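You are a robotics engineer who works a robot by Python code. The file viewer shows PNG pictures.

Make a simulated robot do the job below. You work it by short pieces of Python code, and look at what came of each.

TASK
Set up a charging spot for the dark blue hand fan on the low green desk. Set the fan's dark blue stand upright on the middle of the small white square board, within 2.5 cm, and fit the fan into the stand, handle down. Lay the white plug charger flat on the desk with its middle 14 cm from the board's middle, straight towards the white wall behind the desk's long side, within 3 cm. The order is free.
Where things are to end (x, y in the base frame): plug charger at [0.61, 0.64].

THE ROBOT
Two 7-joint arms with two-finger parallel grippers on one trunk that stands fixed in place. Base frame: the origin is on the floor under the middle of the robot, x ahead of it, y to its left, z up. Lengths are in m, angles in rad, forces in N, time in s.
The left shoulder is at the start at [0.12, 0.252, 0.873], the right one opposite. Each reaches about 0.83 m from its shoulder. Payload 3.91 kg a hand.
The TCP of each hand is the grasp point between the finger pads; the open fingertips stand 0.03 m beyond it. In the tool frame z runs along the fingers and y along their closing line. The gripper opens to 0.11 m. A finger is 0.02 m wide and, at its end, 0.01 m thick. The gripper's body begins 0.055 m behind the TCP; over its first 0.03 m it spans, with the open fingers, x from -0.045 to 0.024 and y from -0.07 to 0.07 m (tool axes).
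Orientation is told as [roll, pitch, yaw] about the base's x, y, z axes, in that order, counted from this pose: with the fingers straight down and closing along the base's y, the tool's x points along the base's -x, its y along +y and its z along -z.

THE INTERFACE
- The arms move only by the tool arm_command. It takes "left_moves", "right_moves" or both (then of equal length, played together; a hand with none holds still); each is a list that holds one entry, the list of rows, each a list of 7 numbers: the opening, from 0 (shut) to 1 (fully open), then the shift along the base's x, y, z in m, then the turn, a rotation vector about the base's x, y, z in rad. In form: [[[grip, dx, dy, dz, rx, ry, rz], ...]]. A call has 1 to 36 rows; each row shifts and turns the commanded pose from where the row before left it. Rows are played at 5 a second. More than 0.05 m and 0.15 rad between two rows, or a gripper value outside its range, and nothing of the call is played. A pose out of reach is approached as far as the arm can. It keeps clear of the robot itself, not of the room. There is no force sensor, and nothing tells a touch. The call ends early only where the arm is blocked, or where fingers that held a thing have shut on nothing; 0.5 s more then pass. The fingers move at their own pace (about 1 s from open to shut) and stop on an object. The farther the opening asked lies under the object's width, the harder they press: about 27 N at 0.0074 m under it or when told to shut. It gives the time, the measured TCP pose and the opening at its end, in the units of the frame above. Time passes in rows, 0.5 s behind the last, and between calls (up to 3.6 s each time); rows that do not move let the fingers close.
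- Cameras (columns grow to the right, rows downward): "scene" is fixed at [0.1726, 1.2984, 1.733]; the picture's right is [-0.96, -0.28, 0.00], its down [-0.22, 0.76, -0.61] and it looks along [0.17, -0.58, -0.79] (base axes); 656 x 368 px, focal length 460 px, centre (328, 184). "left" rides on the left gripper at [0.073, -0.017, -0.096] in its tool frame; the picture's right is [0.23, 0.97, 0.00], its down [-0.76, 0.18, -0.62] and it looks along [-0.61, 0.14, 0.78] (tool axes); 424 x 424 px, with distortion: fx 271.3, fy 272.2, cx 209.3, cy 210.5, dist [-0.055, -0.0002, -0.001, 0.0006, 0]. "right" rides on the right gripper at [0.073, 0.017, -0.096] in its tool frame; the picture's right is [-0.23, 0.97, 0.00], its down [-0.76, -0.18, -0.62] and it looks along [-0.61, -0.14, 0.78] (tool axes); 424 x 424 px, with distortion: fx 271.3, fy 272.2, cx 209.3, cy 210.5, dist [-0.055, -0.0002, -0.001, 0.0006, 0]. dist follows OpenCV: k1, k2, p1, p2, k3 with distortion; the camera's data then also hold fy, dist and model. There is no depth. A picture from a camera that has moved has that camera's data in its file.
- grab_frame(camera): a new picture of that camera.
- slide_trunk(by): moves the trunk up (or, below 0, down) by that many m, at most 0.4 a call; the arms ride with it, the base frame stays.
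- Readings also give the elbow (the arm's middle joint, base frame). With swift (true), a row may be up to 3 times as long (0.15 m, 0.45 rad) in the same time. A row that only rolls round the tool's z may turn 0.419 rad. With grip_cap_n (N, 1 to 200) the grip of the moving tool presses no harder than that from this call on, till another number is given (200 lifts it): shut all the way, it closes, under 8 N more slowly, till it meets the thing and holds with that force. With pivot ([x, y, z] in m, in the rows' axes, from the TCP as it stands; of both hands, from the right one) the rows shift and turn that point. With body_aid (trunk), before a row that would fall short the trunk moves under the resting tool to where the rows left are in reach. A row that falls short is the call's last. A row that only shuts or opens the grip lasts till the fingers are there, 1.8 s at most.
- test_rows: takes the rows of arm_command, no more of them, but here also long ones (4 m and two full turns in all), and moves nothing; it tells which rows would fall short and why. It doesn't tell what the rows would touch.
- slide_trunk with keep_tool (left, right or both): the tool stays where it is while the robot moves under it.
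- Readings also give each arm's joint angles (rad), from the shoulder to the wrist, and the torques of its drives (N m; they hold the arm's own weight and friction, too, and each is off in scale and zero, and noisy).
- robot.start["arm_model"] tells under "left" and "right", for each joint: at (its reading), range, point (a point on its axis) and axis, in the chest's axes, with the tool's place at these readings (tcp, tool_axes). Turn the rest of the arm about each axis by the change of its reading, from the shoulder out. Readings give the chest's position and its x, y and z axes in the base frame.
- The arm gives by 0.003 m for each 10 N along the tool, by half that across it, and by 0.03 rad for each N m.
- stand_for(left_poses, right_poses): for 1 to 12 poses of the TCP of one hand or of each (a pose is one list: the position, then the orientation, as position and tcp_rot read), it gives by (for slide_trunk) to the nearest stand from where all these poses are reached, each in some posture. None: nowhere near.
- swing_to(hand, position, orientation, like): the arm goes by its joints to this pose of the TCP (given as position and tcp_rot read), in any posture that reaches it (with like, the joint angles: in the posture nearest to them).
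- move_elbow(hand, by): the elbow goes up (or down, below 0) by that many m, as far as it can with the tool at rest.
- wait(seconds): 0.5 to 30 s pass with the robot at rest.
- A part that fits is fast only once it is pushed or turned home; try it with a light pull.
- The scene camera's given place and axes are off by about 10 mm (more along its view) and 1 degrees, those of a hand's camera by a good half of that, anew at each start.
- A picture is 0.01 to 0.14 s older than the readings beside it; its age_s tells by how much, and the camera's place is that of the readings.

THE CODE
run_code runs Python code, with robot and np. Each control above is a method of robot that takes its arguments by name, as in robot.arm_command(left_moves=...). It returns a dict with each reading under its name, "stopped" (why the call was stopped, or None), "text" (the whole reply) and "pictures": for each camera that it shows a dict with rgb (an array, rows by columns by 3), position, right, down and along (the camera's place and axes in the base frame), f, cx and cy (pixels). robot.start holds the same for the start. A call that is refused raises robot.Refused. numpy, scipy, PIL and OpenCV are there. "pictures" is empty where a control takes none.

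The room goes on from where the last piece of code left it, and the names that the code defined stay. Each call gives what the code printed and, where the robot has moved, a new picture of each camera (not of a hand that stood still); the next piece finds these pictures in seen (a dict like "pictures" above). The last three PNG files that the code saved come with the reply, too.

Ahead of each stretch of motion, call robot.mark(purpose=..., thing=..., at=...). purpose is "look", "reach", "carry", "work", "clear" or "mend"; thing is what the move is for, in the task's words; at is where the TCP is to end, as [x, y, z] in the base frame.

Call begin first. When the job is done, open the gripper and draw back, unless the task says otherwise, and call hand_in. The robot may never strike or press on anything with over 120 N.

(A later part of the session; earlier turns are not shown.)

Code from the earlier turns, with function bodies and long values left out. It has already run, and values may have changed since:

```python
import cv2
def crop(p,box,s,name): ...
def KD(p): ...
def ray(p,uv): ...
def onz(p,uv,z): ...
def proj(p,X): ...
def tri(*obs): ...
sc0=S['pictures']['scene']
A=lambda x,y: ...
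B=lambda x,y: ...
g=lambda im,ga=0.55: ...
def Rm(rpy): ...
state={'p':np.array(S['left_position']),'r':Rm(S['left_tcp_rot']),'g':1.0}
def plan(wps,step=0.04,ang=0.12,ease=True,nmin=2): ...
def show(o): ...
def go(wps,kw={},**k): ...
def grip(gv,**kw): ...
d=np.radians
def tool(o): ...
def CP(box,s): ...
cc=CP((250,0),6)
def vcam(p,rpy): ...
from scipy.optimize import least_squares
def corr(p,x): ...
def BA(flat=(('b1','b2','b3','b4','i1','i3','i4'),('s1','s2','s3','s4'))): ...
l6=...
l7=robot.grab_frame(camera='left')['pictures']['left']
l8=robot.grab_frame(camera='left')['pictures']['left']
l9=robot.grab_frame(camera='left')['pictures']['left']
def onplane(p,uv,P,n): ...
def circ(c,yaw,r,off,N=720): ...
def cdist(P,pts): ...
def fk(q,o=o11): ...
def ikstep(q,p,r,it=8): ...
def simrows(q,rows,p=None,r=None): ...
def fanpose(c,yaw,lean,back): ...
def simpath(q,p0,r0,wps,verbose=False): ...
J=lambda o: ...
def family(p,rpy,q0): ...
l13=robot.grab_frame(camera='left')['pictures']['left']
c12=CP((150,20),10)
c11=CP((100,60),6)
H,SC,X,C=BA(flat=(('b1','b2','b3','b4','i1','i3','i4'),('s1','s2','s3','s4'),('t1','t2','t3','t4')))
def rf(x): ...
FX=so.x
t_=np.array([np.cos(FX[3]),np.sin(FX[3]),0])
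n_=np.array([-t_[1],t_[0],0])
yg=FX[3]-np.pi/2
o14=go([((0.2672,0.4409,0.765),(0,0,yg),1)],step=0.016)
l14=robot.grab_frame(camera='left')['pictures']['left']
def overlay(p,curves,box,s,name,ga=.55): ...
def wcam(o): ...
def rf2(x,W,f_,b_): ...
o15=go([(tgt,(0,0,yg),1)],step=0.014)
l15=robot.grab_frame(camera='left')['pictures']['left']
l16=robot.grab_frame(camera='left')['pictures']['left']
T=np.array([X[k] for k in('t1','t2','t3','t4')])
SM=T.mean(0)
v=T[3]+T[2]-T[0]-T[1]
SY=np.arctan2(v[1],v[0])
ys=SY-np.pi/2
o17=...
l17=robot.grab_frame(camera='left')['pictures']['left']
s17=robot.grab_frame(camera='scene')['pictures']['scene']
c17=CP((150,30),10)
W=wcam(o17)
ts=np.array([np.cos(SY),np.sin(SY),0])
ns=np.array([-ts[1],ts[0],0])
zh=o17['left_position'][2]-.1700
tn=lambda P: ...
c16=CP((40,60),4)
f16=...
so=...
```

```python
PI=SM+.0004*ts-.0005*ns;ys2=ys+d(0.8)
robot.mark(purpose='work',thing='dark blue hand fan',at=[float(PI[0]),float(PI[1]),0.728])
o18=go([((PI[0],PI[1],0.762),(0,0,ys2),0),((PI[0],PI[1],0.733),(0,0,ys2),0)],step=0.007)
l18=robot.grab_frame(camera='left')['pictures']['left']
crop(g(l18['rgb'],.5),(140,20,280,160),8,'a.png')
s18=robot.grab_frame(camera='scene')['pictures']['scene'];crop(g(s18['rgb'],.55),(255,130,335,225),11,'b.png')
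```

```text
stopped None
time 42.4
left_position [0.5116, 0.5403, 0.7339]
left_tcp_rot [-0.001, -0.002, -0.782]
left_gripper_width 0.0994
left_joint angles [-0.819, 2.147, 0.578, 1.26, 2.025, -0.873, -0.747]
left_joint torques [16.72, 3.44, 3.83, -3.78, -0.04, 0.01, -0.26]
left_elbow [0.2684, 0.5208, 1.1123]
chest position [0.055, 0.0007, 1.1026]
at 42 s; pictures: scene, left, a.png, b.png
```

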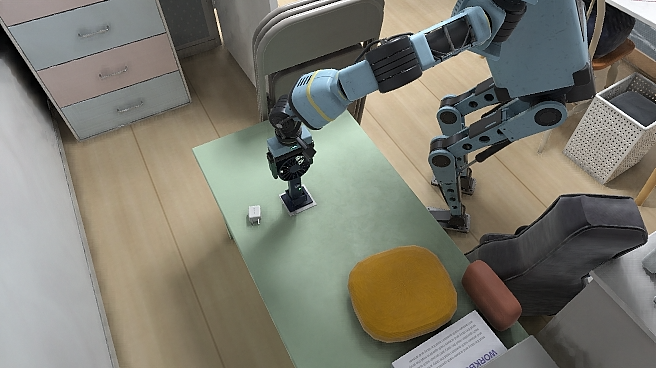

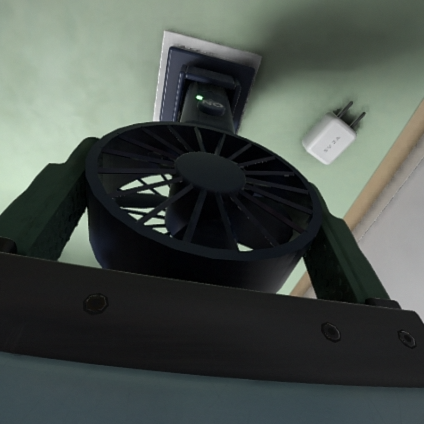

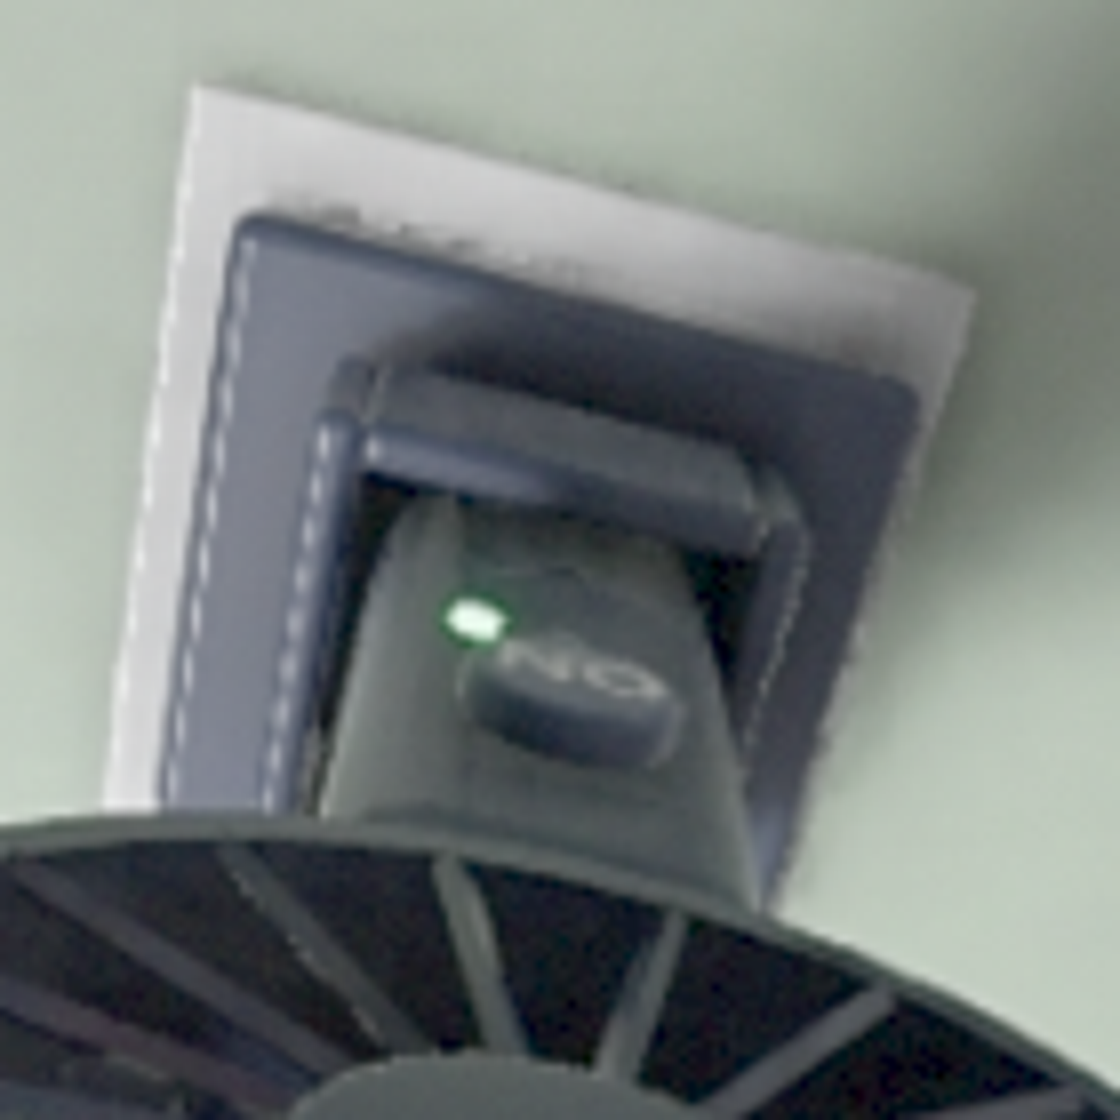

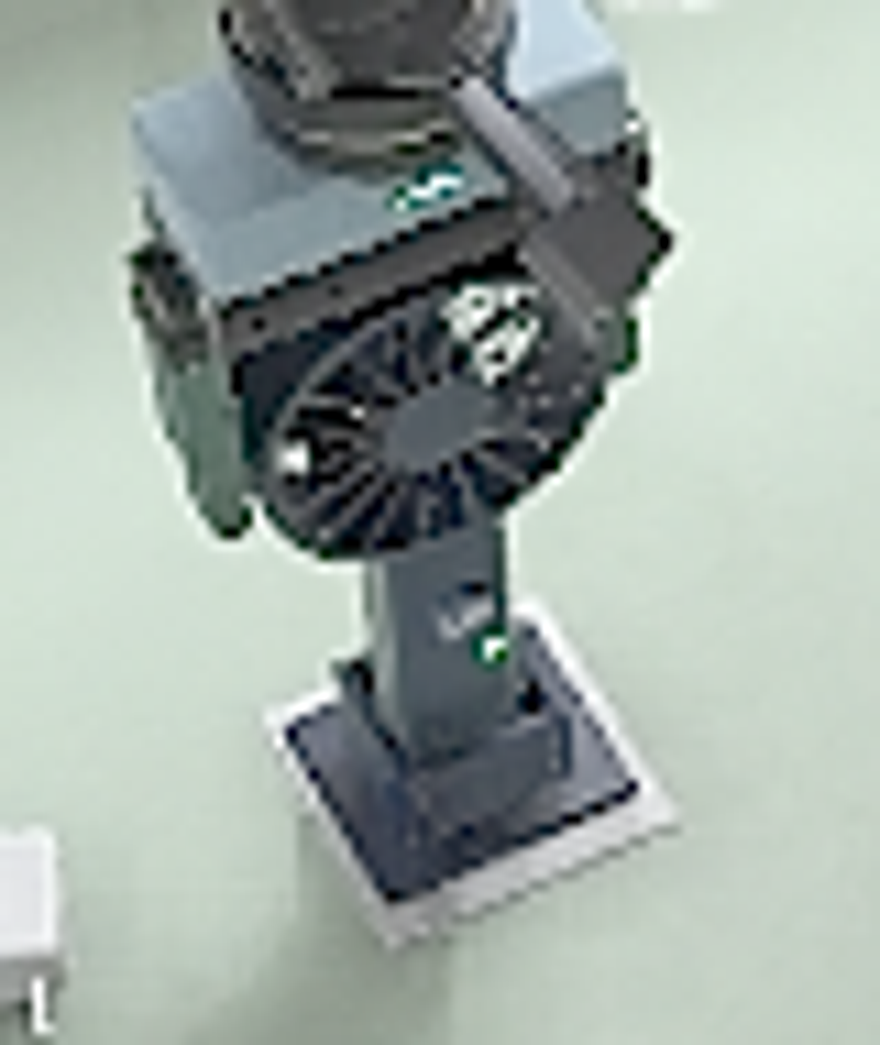

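```python
o19=go([((PI[0],PI[1],0.723),(0,0,ys2),0)],step=0.0025,ease=False)
l19=robot.grab_frame(camera='left')['pictures']['left']
def Fz(a,b):
    q=J(b);Jp=np.stack([(fk(q+1e-5*np.eye(7)[i])[0]-fk(q)[0])/1e-5 for i in range(7)],1)
    dt=np.array(b['left_joint torques'])-np.array(a['left_joint torques']);return np.linalg.lstsq(Jp.T,dt,rcond=None)[0]
print('force by arm',Fz(o18,o19))
crop(g(l19['rgb'],.5),(140,20,280,160),8,'a.png')
```

```text
stopped None
time 43.7
left_position [0.5121, 0.5403, 0.732]
left_tcp_rot [-0.002, 0.0, -0.782]
left_gripper_width 0.0994
left_joint angles [-0.84, 2.157, 0.59, 1.239, 2.037, -0.874, -0.761]
left_joint torques [10.12, 3.05, 1.32, -2.46, -0.01, 0.65, -0.34]
left_elbow [0.2724, 0.5225, 1.1092]
chest position [0.0537, -0.0006, 1.1037]
force by arm [  3.4419   0.5906 -17.5296]
at 44 s; pictures: scene, a.png
```

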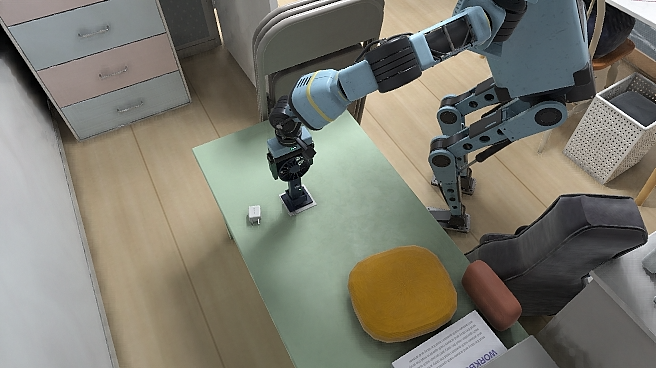

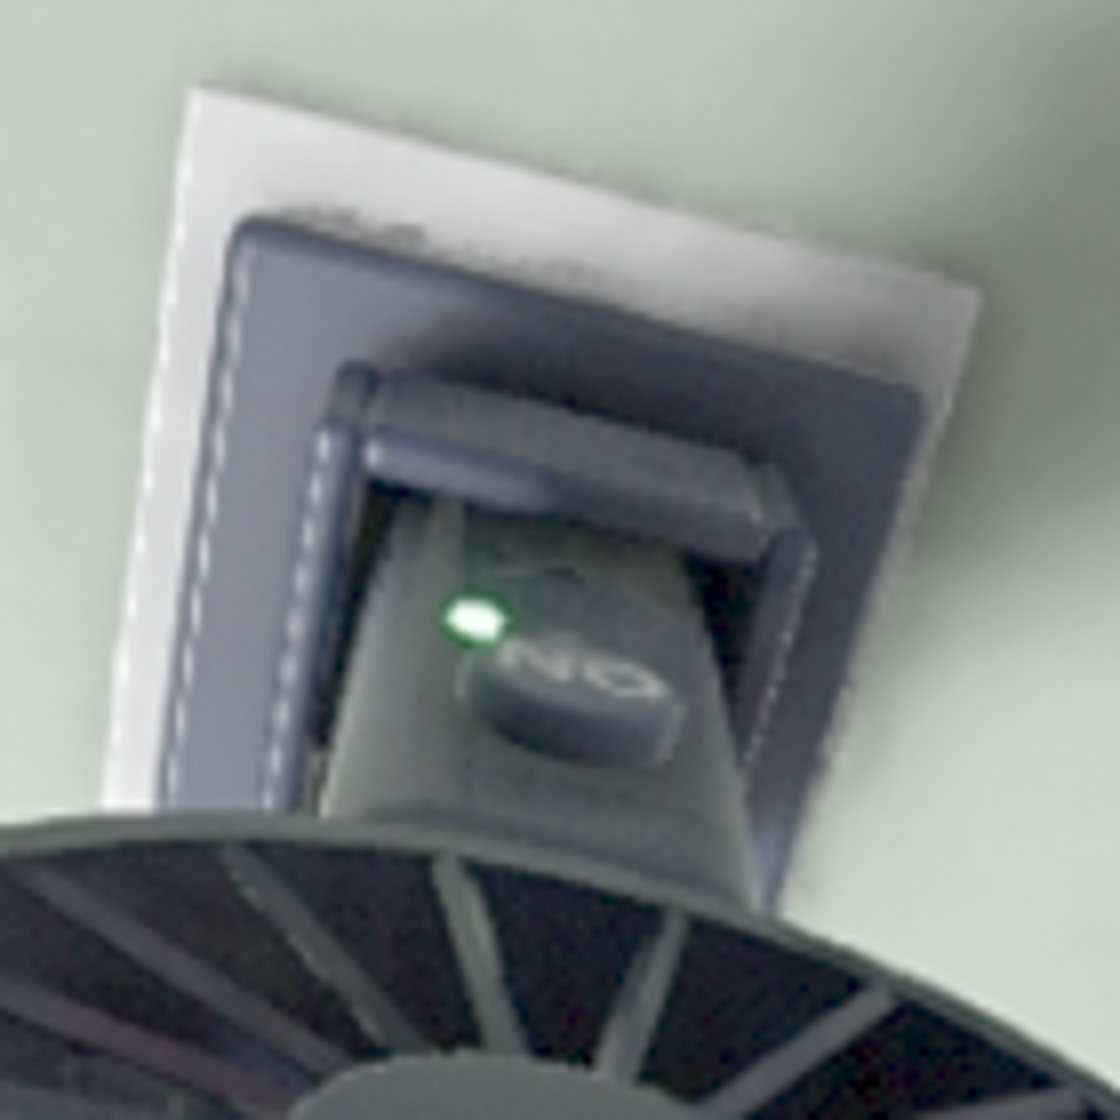

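```python
L6=corr(l6,H);L7=corr(l7,H);L9=corr(l9,H);L8=corr(l8,H)
# register each view to the stand's rim corners, then triangulate lower points in the stand frame
rimM=np.array([[-.0236,-.022,0],[-.0236,.022,0],[.0236,.022,0],[.0236,-.022,0]])
for nme,W_,cp,pts in [('l11',C['l11'],c11,[(365,812),(803,866)]),('l12',C['l12'],c12,[(370,735),(712,795)])]:
    for nn in (-.016,-.0175,-.019):
        print(nme,nn,[(tn(P),round(P[2],4)) for P in [onplane(W_,cp(*a),SM+nn*ns,ns) for a in pts]])
print('wall foot',tri((C['l11'],c11(372,370)),(C['l12'],c12(398,338))))
crop(g(l13['rgb'],.5),(325,115,415,195),12,'a.png');crop(g(l14['rgb'],.5),(334,128,424,210),12,'b.png');crop(g(l15['rgb'],.5),(344,148,424,235),12,'c.png')
```

```text
l11 -0.016 [((np.float64(-20.5), np.float64(-16.0)), np.float64(0.5675)), ((np.float64(21.3), np.float64(-16.0)), np.float64(0.5624))]
l11 -0.0175 [((np.float64(-20.5), np.float64(-17.5)), np.float64(0.5655)), ((np.float64(21.9), np.float64(-17.5)), np.float64(0.5602))]
l11 -0.019 [((np.float64(-20.6), np.float64(-19.0)), np.float64(0.5634)), ((np.float64(22.6), np.float64(-19.0)), np.float64(0.5581))]
l12 -0.016 [((np.float64(-20.9), np.float64(-16.0)), np.float64(0.581)), ((np.float64(20.5), np.float64(-16.0)), np.float64(0.5705))]
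l12 -0.0175 [((np.float64(-20.9), np.float64(-17.5)), np.float64(0.5755)), ((np.float64(21.1), np.float64(-17.5)), np.float64(0.5647))]
l12 -0.019 [((np.float64(-21.0), np.float64(-19.0)), np.float64(0.5699)), ((np.float64(21.8), np.float64(-19.0)), np.float64(0.559))]
wall foot (array([0.4772, 0.5371, 0.5616]), [0.0002, 0.0002])
at 44 s; pictures: a.png, b.png, c.png
```

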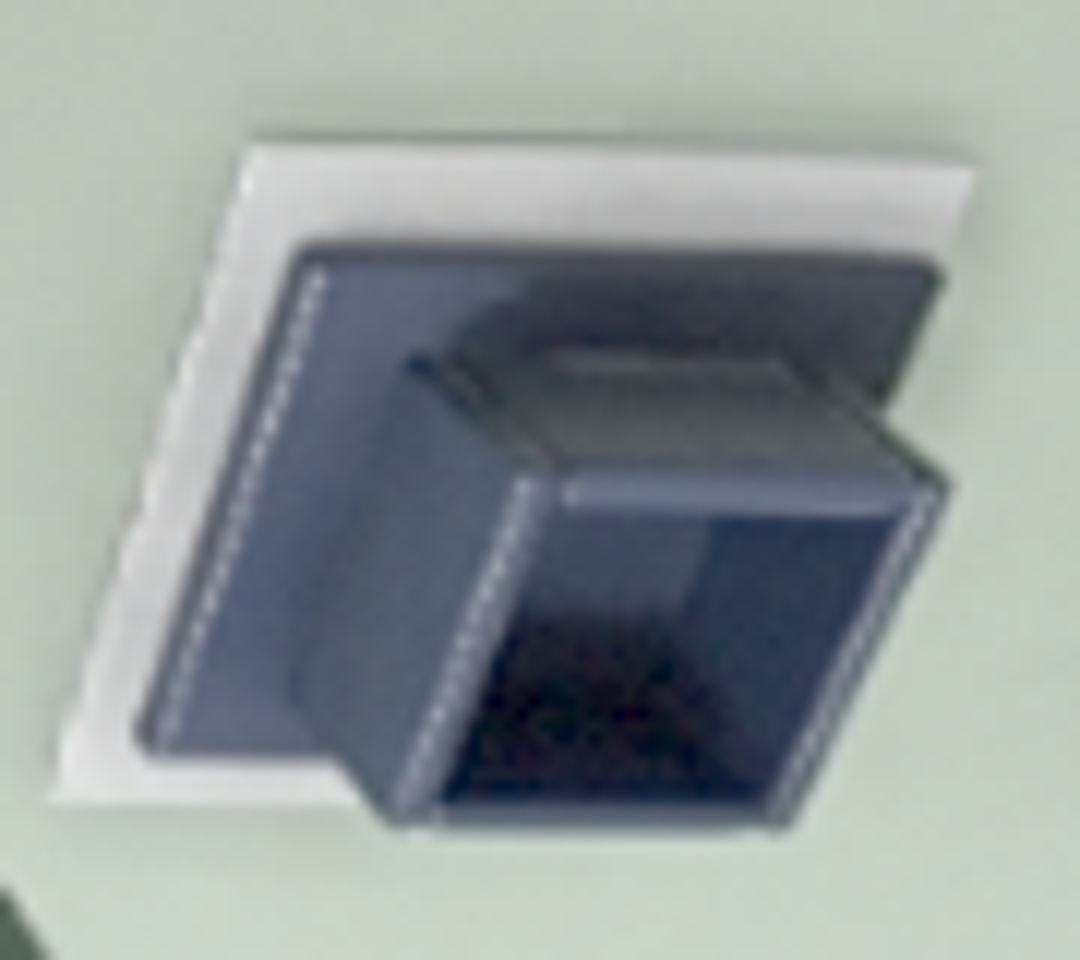

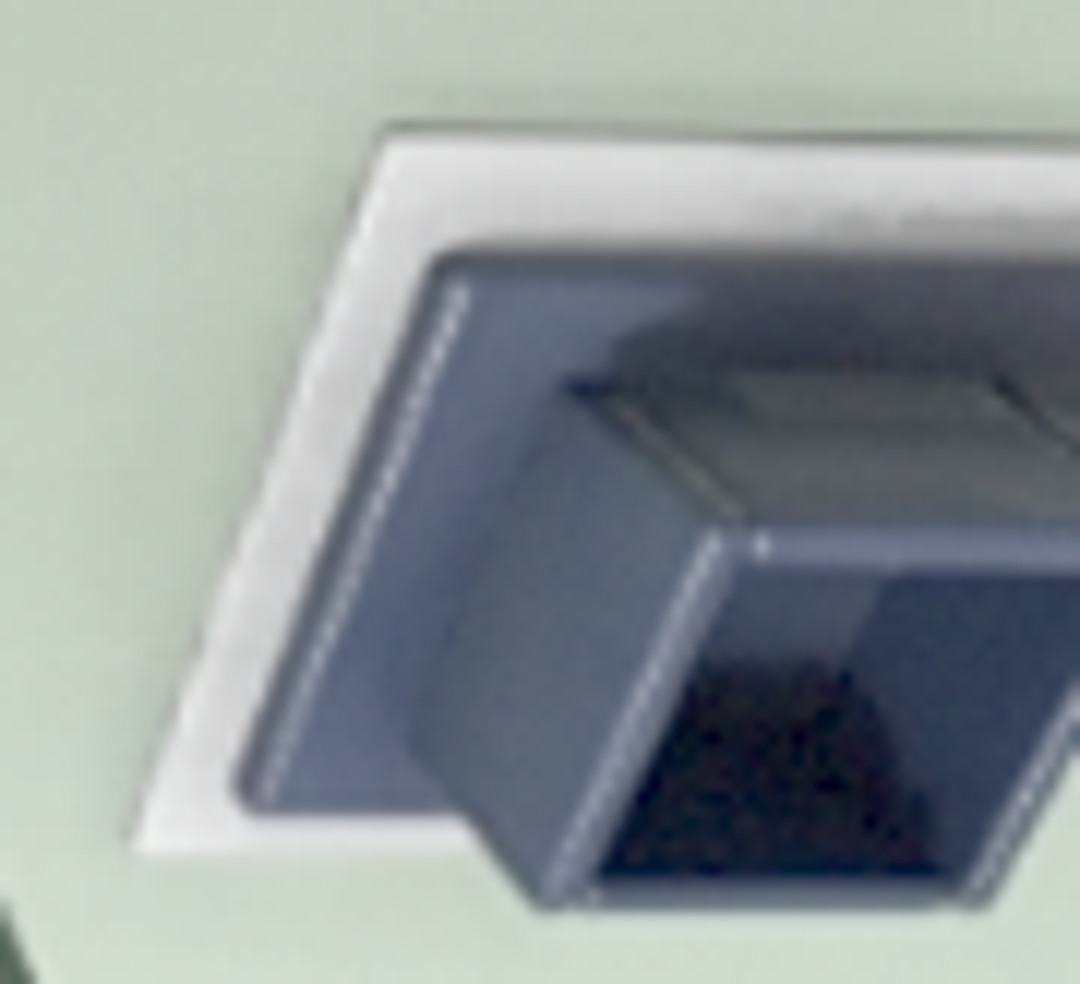

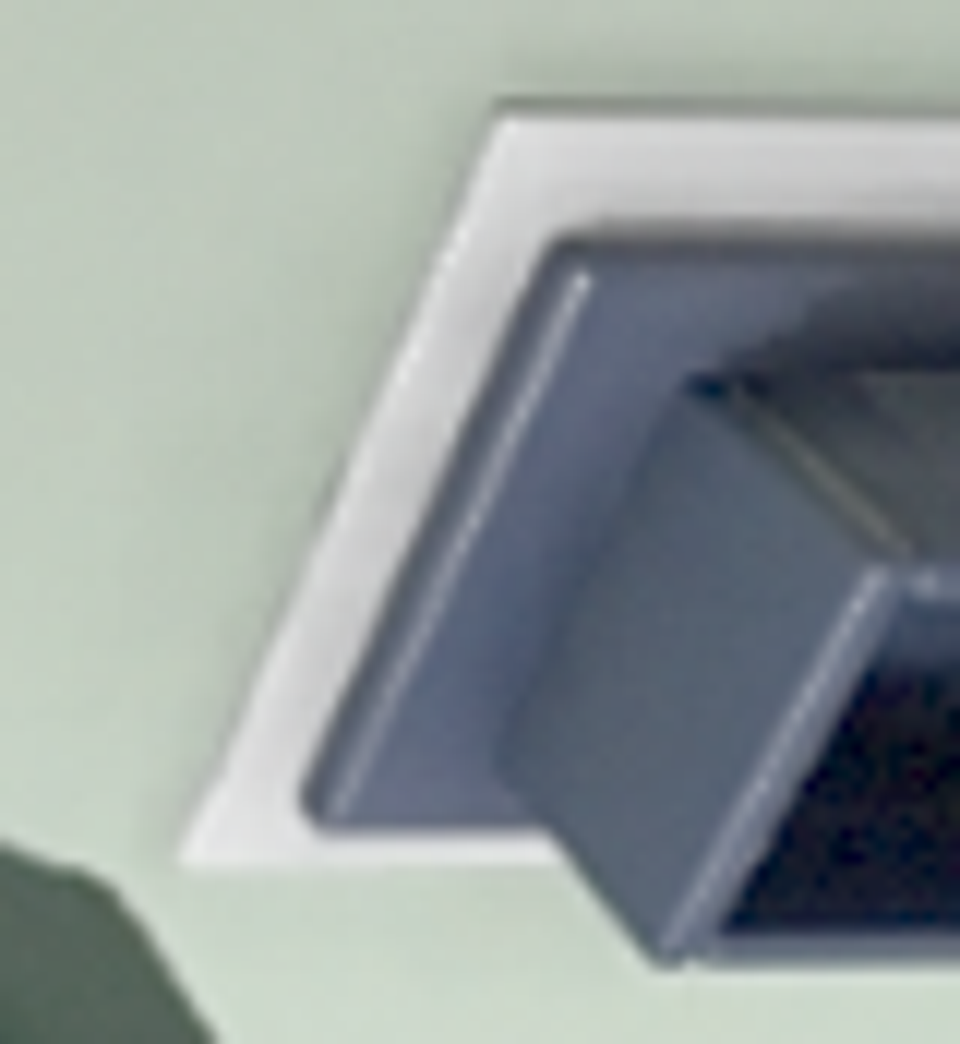

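```python
for W_,cp,foot,top,bc in [(C['l13'],CP((325,115),12),(408,362),(530,475),(250,143)),(wcam(o14),CP((334,128),12),(560,385),(718,532),(386,137)),(wcam(o15),CP((344,148),12),(683,385),(880,565),(497,115))]:
    W_=dict(W_);W_['position']=W_['position']+(X['b2']-onz(W_,cp(*bc),.5527))
    print([(tn(P),round(P[2],4)) for P in [onplane(W_,cp(*a),SM-.026*ts,ts) for a in (foot,top)]], tri((W_,cp(*foot)),(C['l11'],c11(368,368))))
# socket's back wall: floor line seen from l11 with the back wall at n=-0.0195
print('handle end z if desk at 0.549..0.550:',.549+.732-.7201,.55+.732-.7201, 'rim on board - rim on desk',X['t1'][2]-X['s1'][2])
```

```text
[((np.float64(-26.0), np.float64(23.1)), np.float64(0.5636)), ((np.float64(-26.0), np.float64(23.8)), np.float64(0.5938))] (array([0.4767, 0.5378, 0.5637]), [0.0, 0.0])
[((np.float64(-26.0), np.float64(22.7)), np.float64(0.5635)), ((np.float64(-26.0), np.float64(23.1)), np.float64(0.594))] (array([0.4768, 0.5377, 0.5636]), [0.0001, 0.0001])
[((np.float64(-26.0), np.float64(22.9)), np.float64(0.5633)), ((np.float64(-26.0), np.float64(23.8)), np.float64(0.5936))] (array([0.4768, 0.5377, 0.5633]), [0.0, 0.0])
handle end z if desk at 0.549..0.550: 0.5609000000000002 0.5619000000000001 rim on board - rim on desk 0.0055792111988034465
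at 44 s; pictures: none, as the robot has not moved
```

```python
robot.mark(purpose='work',thing='dark blue hand fan',at=[float(PI[0]),float(PI[1]),0.738])
o20=go([((PI[0],PI[1],0.739),(0,0,ys2),0)],step=0.005,ease=False)
l20=robot.grab_frame(camera='left')['pictures']['left']
print(Fz(o18,o20))
a=np.hstack([g(l['rgb'],.5)[20:140,145:275] for l in (l19,l20)]);crop(a,(0,0,260,120),7,'a.png')
def sh(a,b,box):
    A_=cv2.cvtColor(g(a['rgb'],.5),cv2.COLOR_RGB2GRAY);B_=cv2.cvtColor(g(b['rgb'],.5),cv2.COLOR_RGB2GRAY)
    p=np.array([[box]],np.float32);q,_,_=cv2.calcOpticalFlowPyrLK(A_,B_,p,None,winSize=(9,9),maxLevel=1);return (q-p)[0,0].round(2)
for nme,pt in [('board',(165,31)),('board',(261,57)),('base',(171,48)),('base',(254,70)),('rim',(186,79)),('led',(199,97))]:print(nme,sh(l19,l20,pt))
```

```text
stopped None
time 44.8
left_position [0.5115, 0.5396, 0.7407]
left_tcp_rot [-0.001, 0.0, -0.782]
left_gripper_width 0.0994
left_joint angles [-0.801, 2.142, 0.576, 1.271, 2.016, -0.883, -0.74]
left_joint torques [16.73, 2.8, 3.76, -3.53, -0.09, -0.18, -0.27]
left_elbow [0.2667, 0.5231, 1.1128]
chest position [0.055, -0.0005, 1.104]
[-1.8733 -0.0586  1.5824]
board [ 0.89 -0.38]
board [-1.51 -1.7 ]
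base [ 0.91 -0.75]
base [-1.25 -1.84]
rim [ 0.61 -1.68]
led [-0.11 -0.21]
at 45 s; pictures: scene, left, a.png
```

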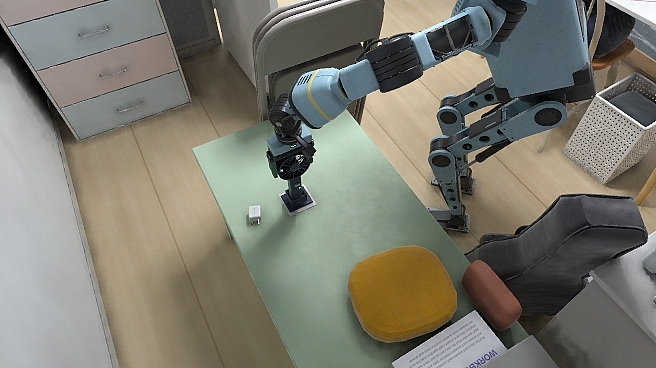

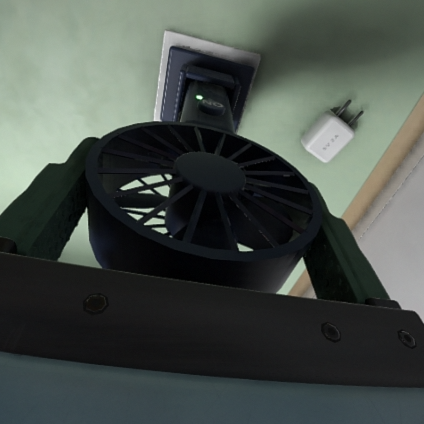

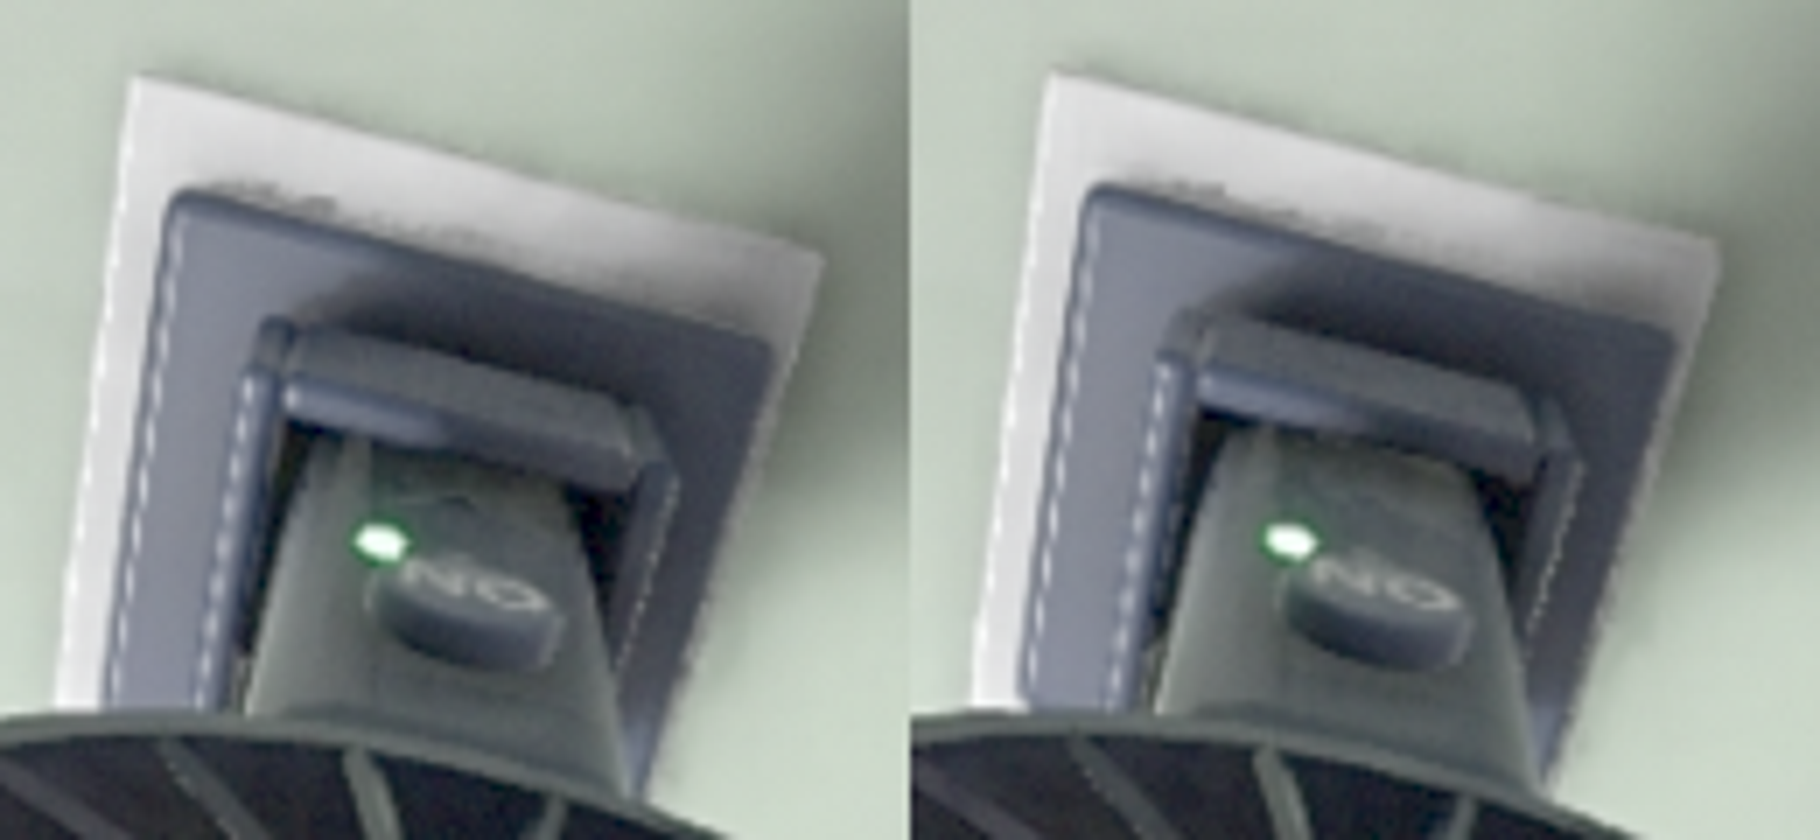

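```python
robot.mark(purpose='work',thing='dark blue hand fan',at=[float(PI[0]),float(PI[1]),0.732])
P2=PI-.0007*ns
rows=[[0,*map(float,(P2-PI)[:2]),.012,0,0,0],[0,0,0,.014,0,0,0],[0,0,0,.005,0,0,0],[0,0,0,0,0,0,0]]+[[0,0,0,-z,0,0,0] for z in (.005,.008,.009,.008,.005,.004,.004,.004,.004)]
o21=robot.arm_command(left_moves=[rows],grip_cap_n=27);show(o21)
state['p']=np.array(o21['left_position']) if o21['stopped'] else state['p']+np.array(rows)[:,1:4].sum(0);print(state['p'],Fz(o18,o21))
l21=robot.grab_frame(camera='left')['pictures']['left']
for nme,pt in [('board',(165,31)),('board',(261,57)),('base',(171,48)),('base',(254,70)),('rim',(186,79)),('led',(199,97))]:print(nme,sh(l19,l21,pt))
a=np.hstack([g(l['rgb'],.5)[20:140,145:275] for l in (l19,l21)]);crop(a,(0,0,260,120),7,'a.png')
```

```text
stopped None
time 47.6
left_position [0.5145, 0.5387, 0.7319]
left_tcp_rot [-0.001, 0.0, -0.782]
left_gripper_width 0.0993
left_joint angles [-0.848, 2.161, 0.599, 1.232, 2.037, -0.876, -0.761]
left_joint torques [6.3, 3.6, -0.08, -1.32, 0.1, 0.96, -0.3]
left_elbow [0.272, 0.518, 1.1058]
chest position [0.0531, -0.0009, 1.1041]
[0.5125 0.5391 0.719 ] [  5.7004  -0.1874 -27.9423]
board [-0.28 -2.78]
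board [ 0.49 -2.53]
base [ 0.02 -2.56]
base [ 0.33 -2.62]
rim [ 0.01 -2.54]
led [ 0.05 -0.63]
at 48 s; pictures: scene, left, a.png
```

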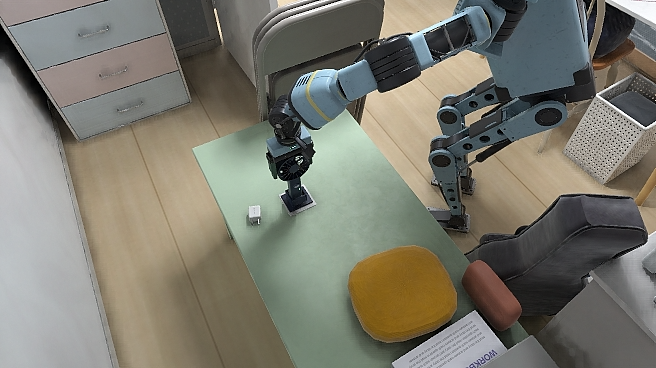

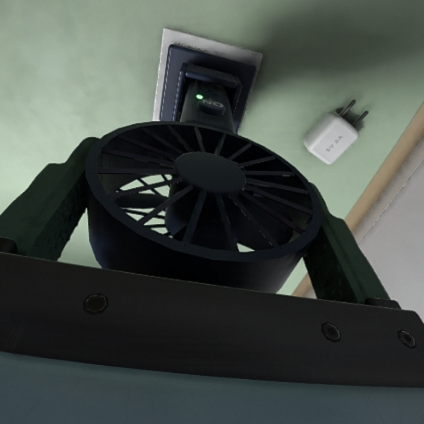

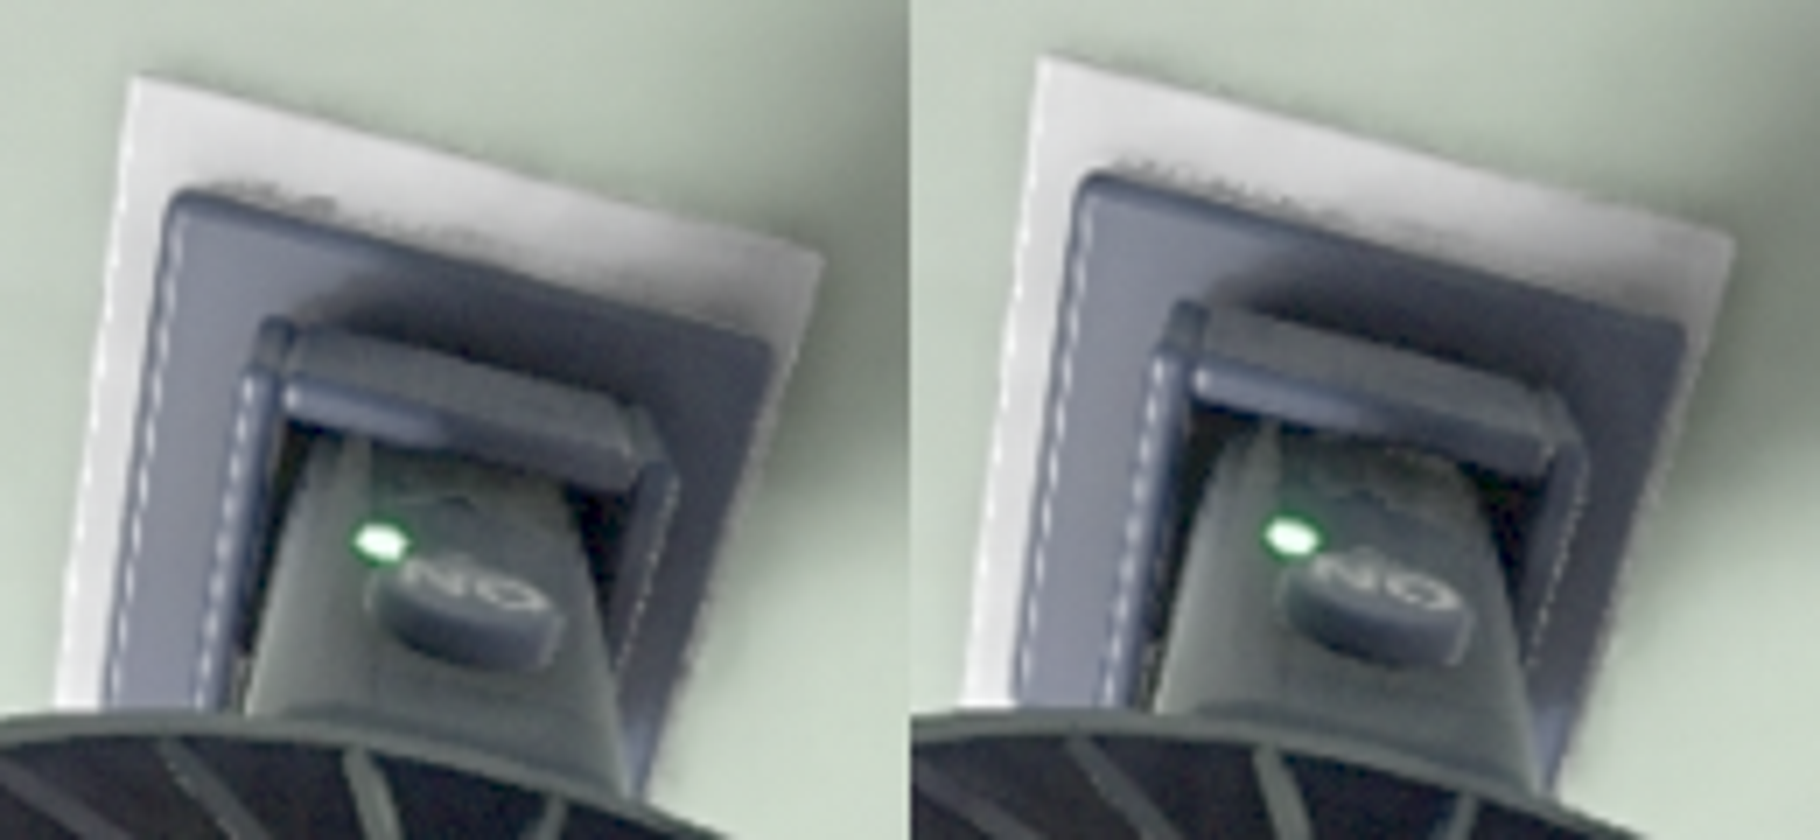

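```python
robot.mark(purpose='clear',thing='dark blue hand fan',at=[0.512,0.539,0.82])
o22=robot.arm_command(left_moves=[[[0,0,0,.006,0,0,0],[0,0,0,.005,0,0,0],[0,0,0,0,0,0,0],[1,0,0,0,0,0,0]]]);show(o22)
state['p']=state['p']+[0,0,.011];state['g']=1.
l22=robot.grab_frame(camera='left')['pictures']['left']
crop(g(l22['rgb'],.55),(40,20,380,310),4,'a.png')
```

```text
stopped None
time 48.7
left_position [0.5133, 0.5399, 0.7315]
left_tcp_rot [0.002, 0.0, -0.783]
left_gripper_width 0.1102
left_joint angles [-0.834, 2.152, 0.59, 1.25, 2.019, -0.869, -0.747]
left_joint torques [15.79, 3.65, 2.63, -3.64, -0.06, -0.16, -0.2]
left_elbow [0.2705, 0.5223, 1.1099]
chest position [0.0551, -0.0002, 1.1037]
at 49 s; pictures: scene, left, a.png
```

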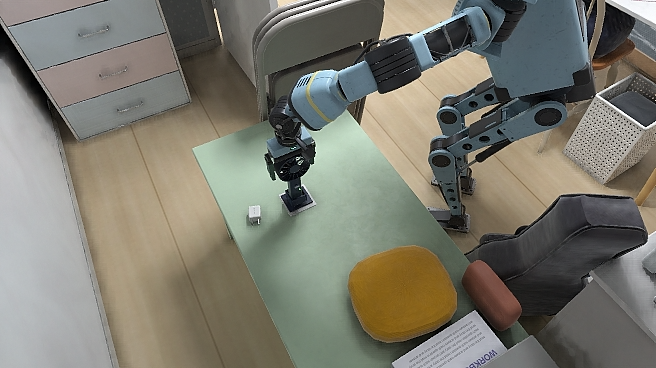

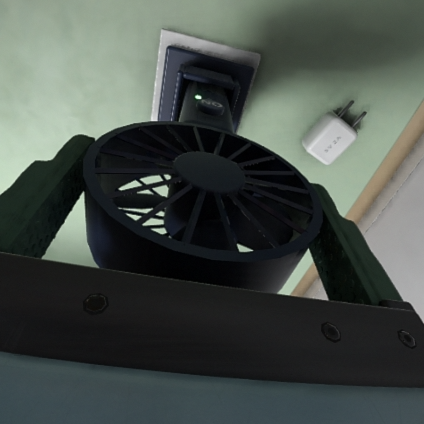

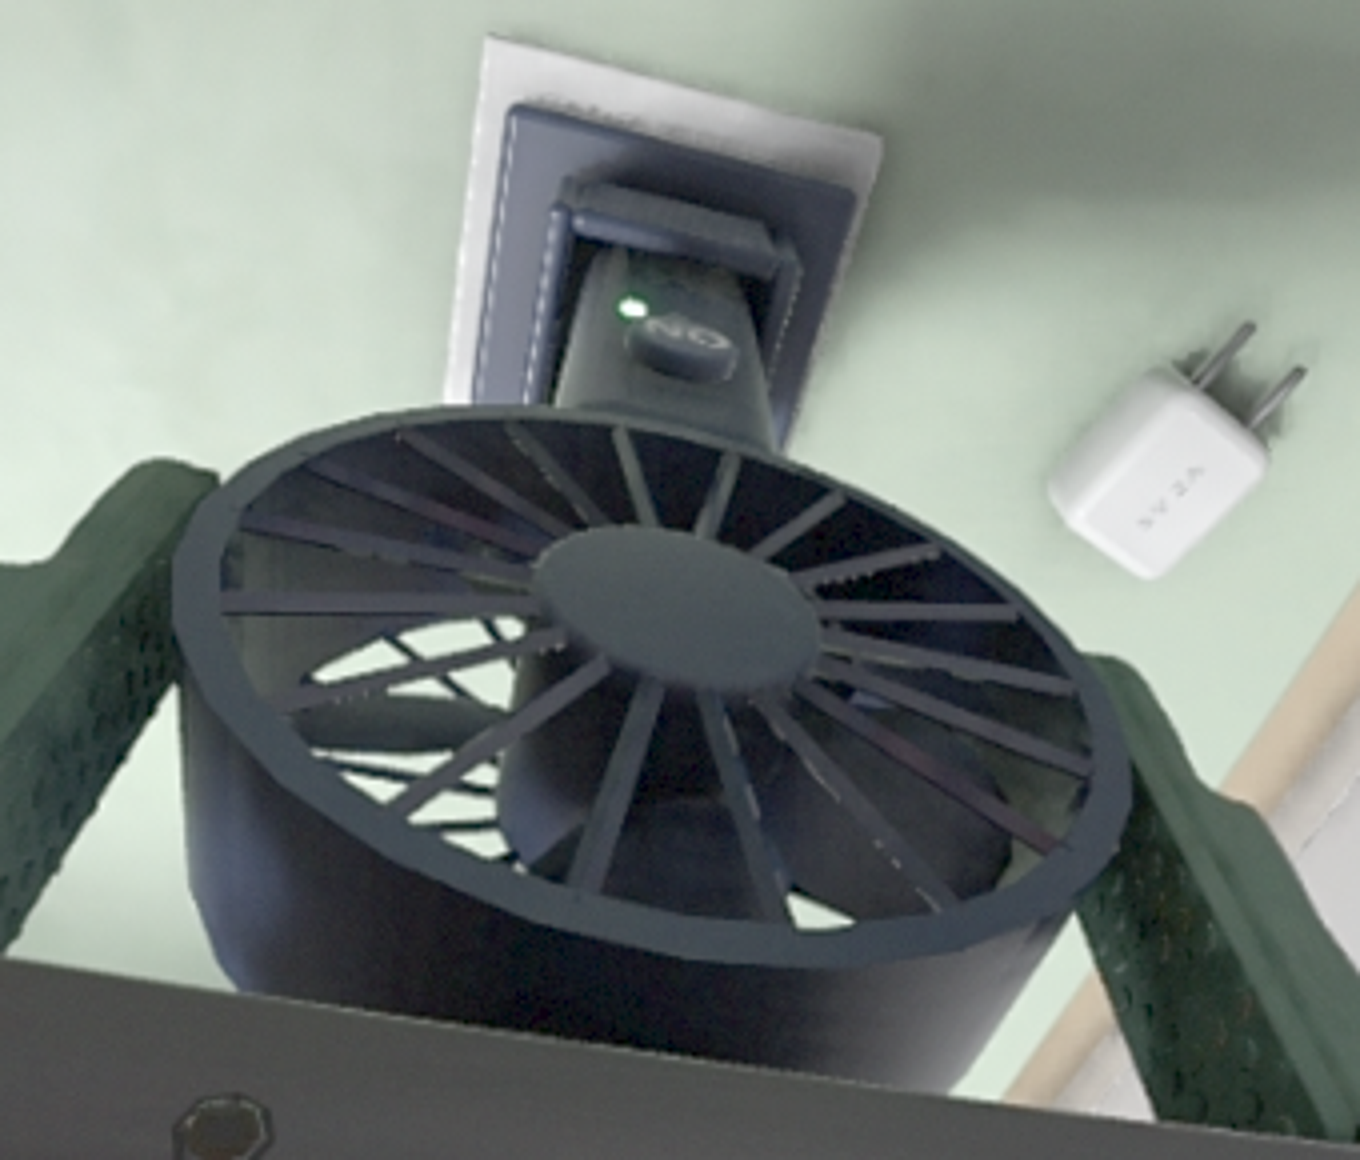

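```python
p=state['p']
robot.mark(purpose='clear',thing='dark blue hand fan',at=[0.46,0.555,0.89])
o23=go([((p[0],p[1],0.825),(0,0,ys2),1),((0.46,0.555,0.89),(0,0,ys2),1)],step=0.02)
l23=robot.grab_frame(camera='left')['pictures']['left'];s23=robot.grab_frame(camera='scene')['pictures']['scene']
crop(g(l23['rgb'],.65),(150,40,370,220),6,'a.png')
crop(np.vstack([sc0['rgb'],s23['rgb']]),(0,0,656,736),2,'b.png')
crop(g(s23['rgb'],.6),(235,135,335,235),10,'c.png')
```

```text
stopped None
time 51.6
left_position [0.4602, 0.5554, 0.891]
left_tcp_rot [0.002, 0.0, -0.783]
left_gripper_width 0.1102
left_joint angles [-0.18, 1.85, 0.461, 1.585, 1.784, -1.304, -0.642]
left_joint torques [11.42, 12.56, 6.42, -2.39, 0.06, -0.04, -0.35]
left_elbow [0.1605, 0.5667, 1.1524]
chest position [0.055, -0.0002, 1.1037]
at 52 s; pictures: scene, left, a.png, b.png, c.png
```

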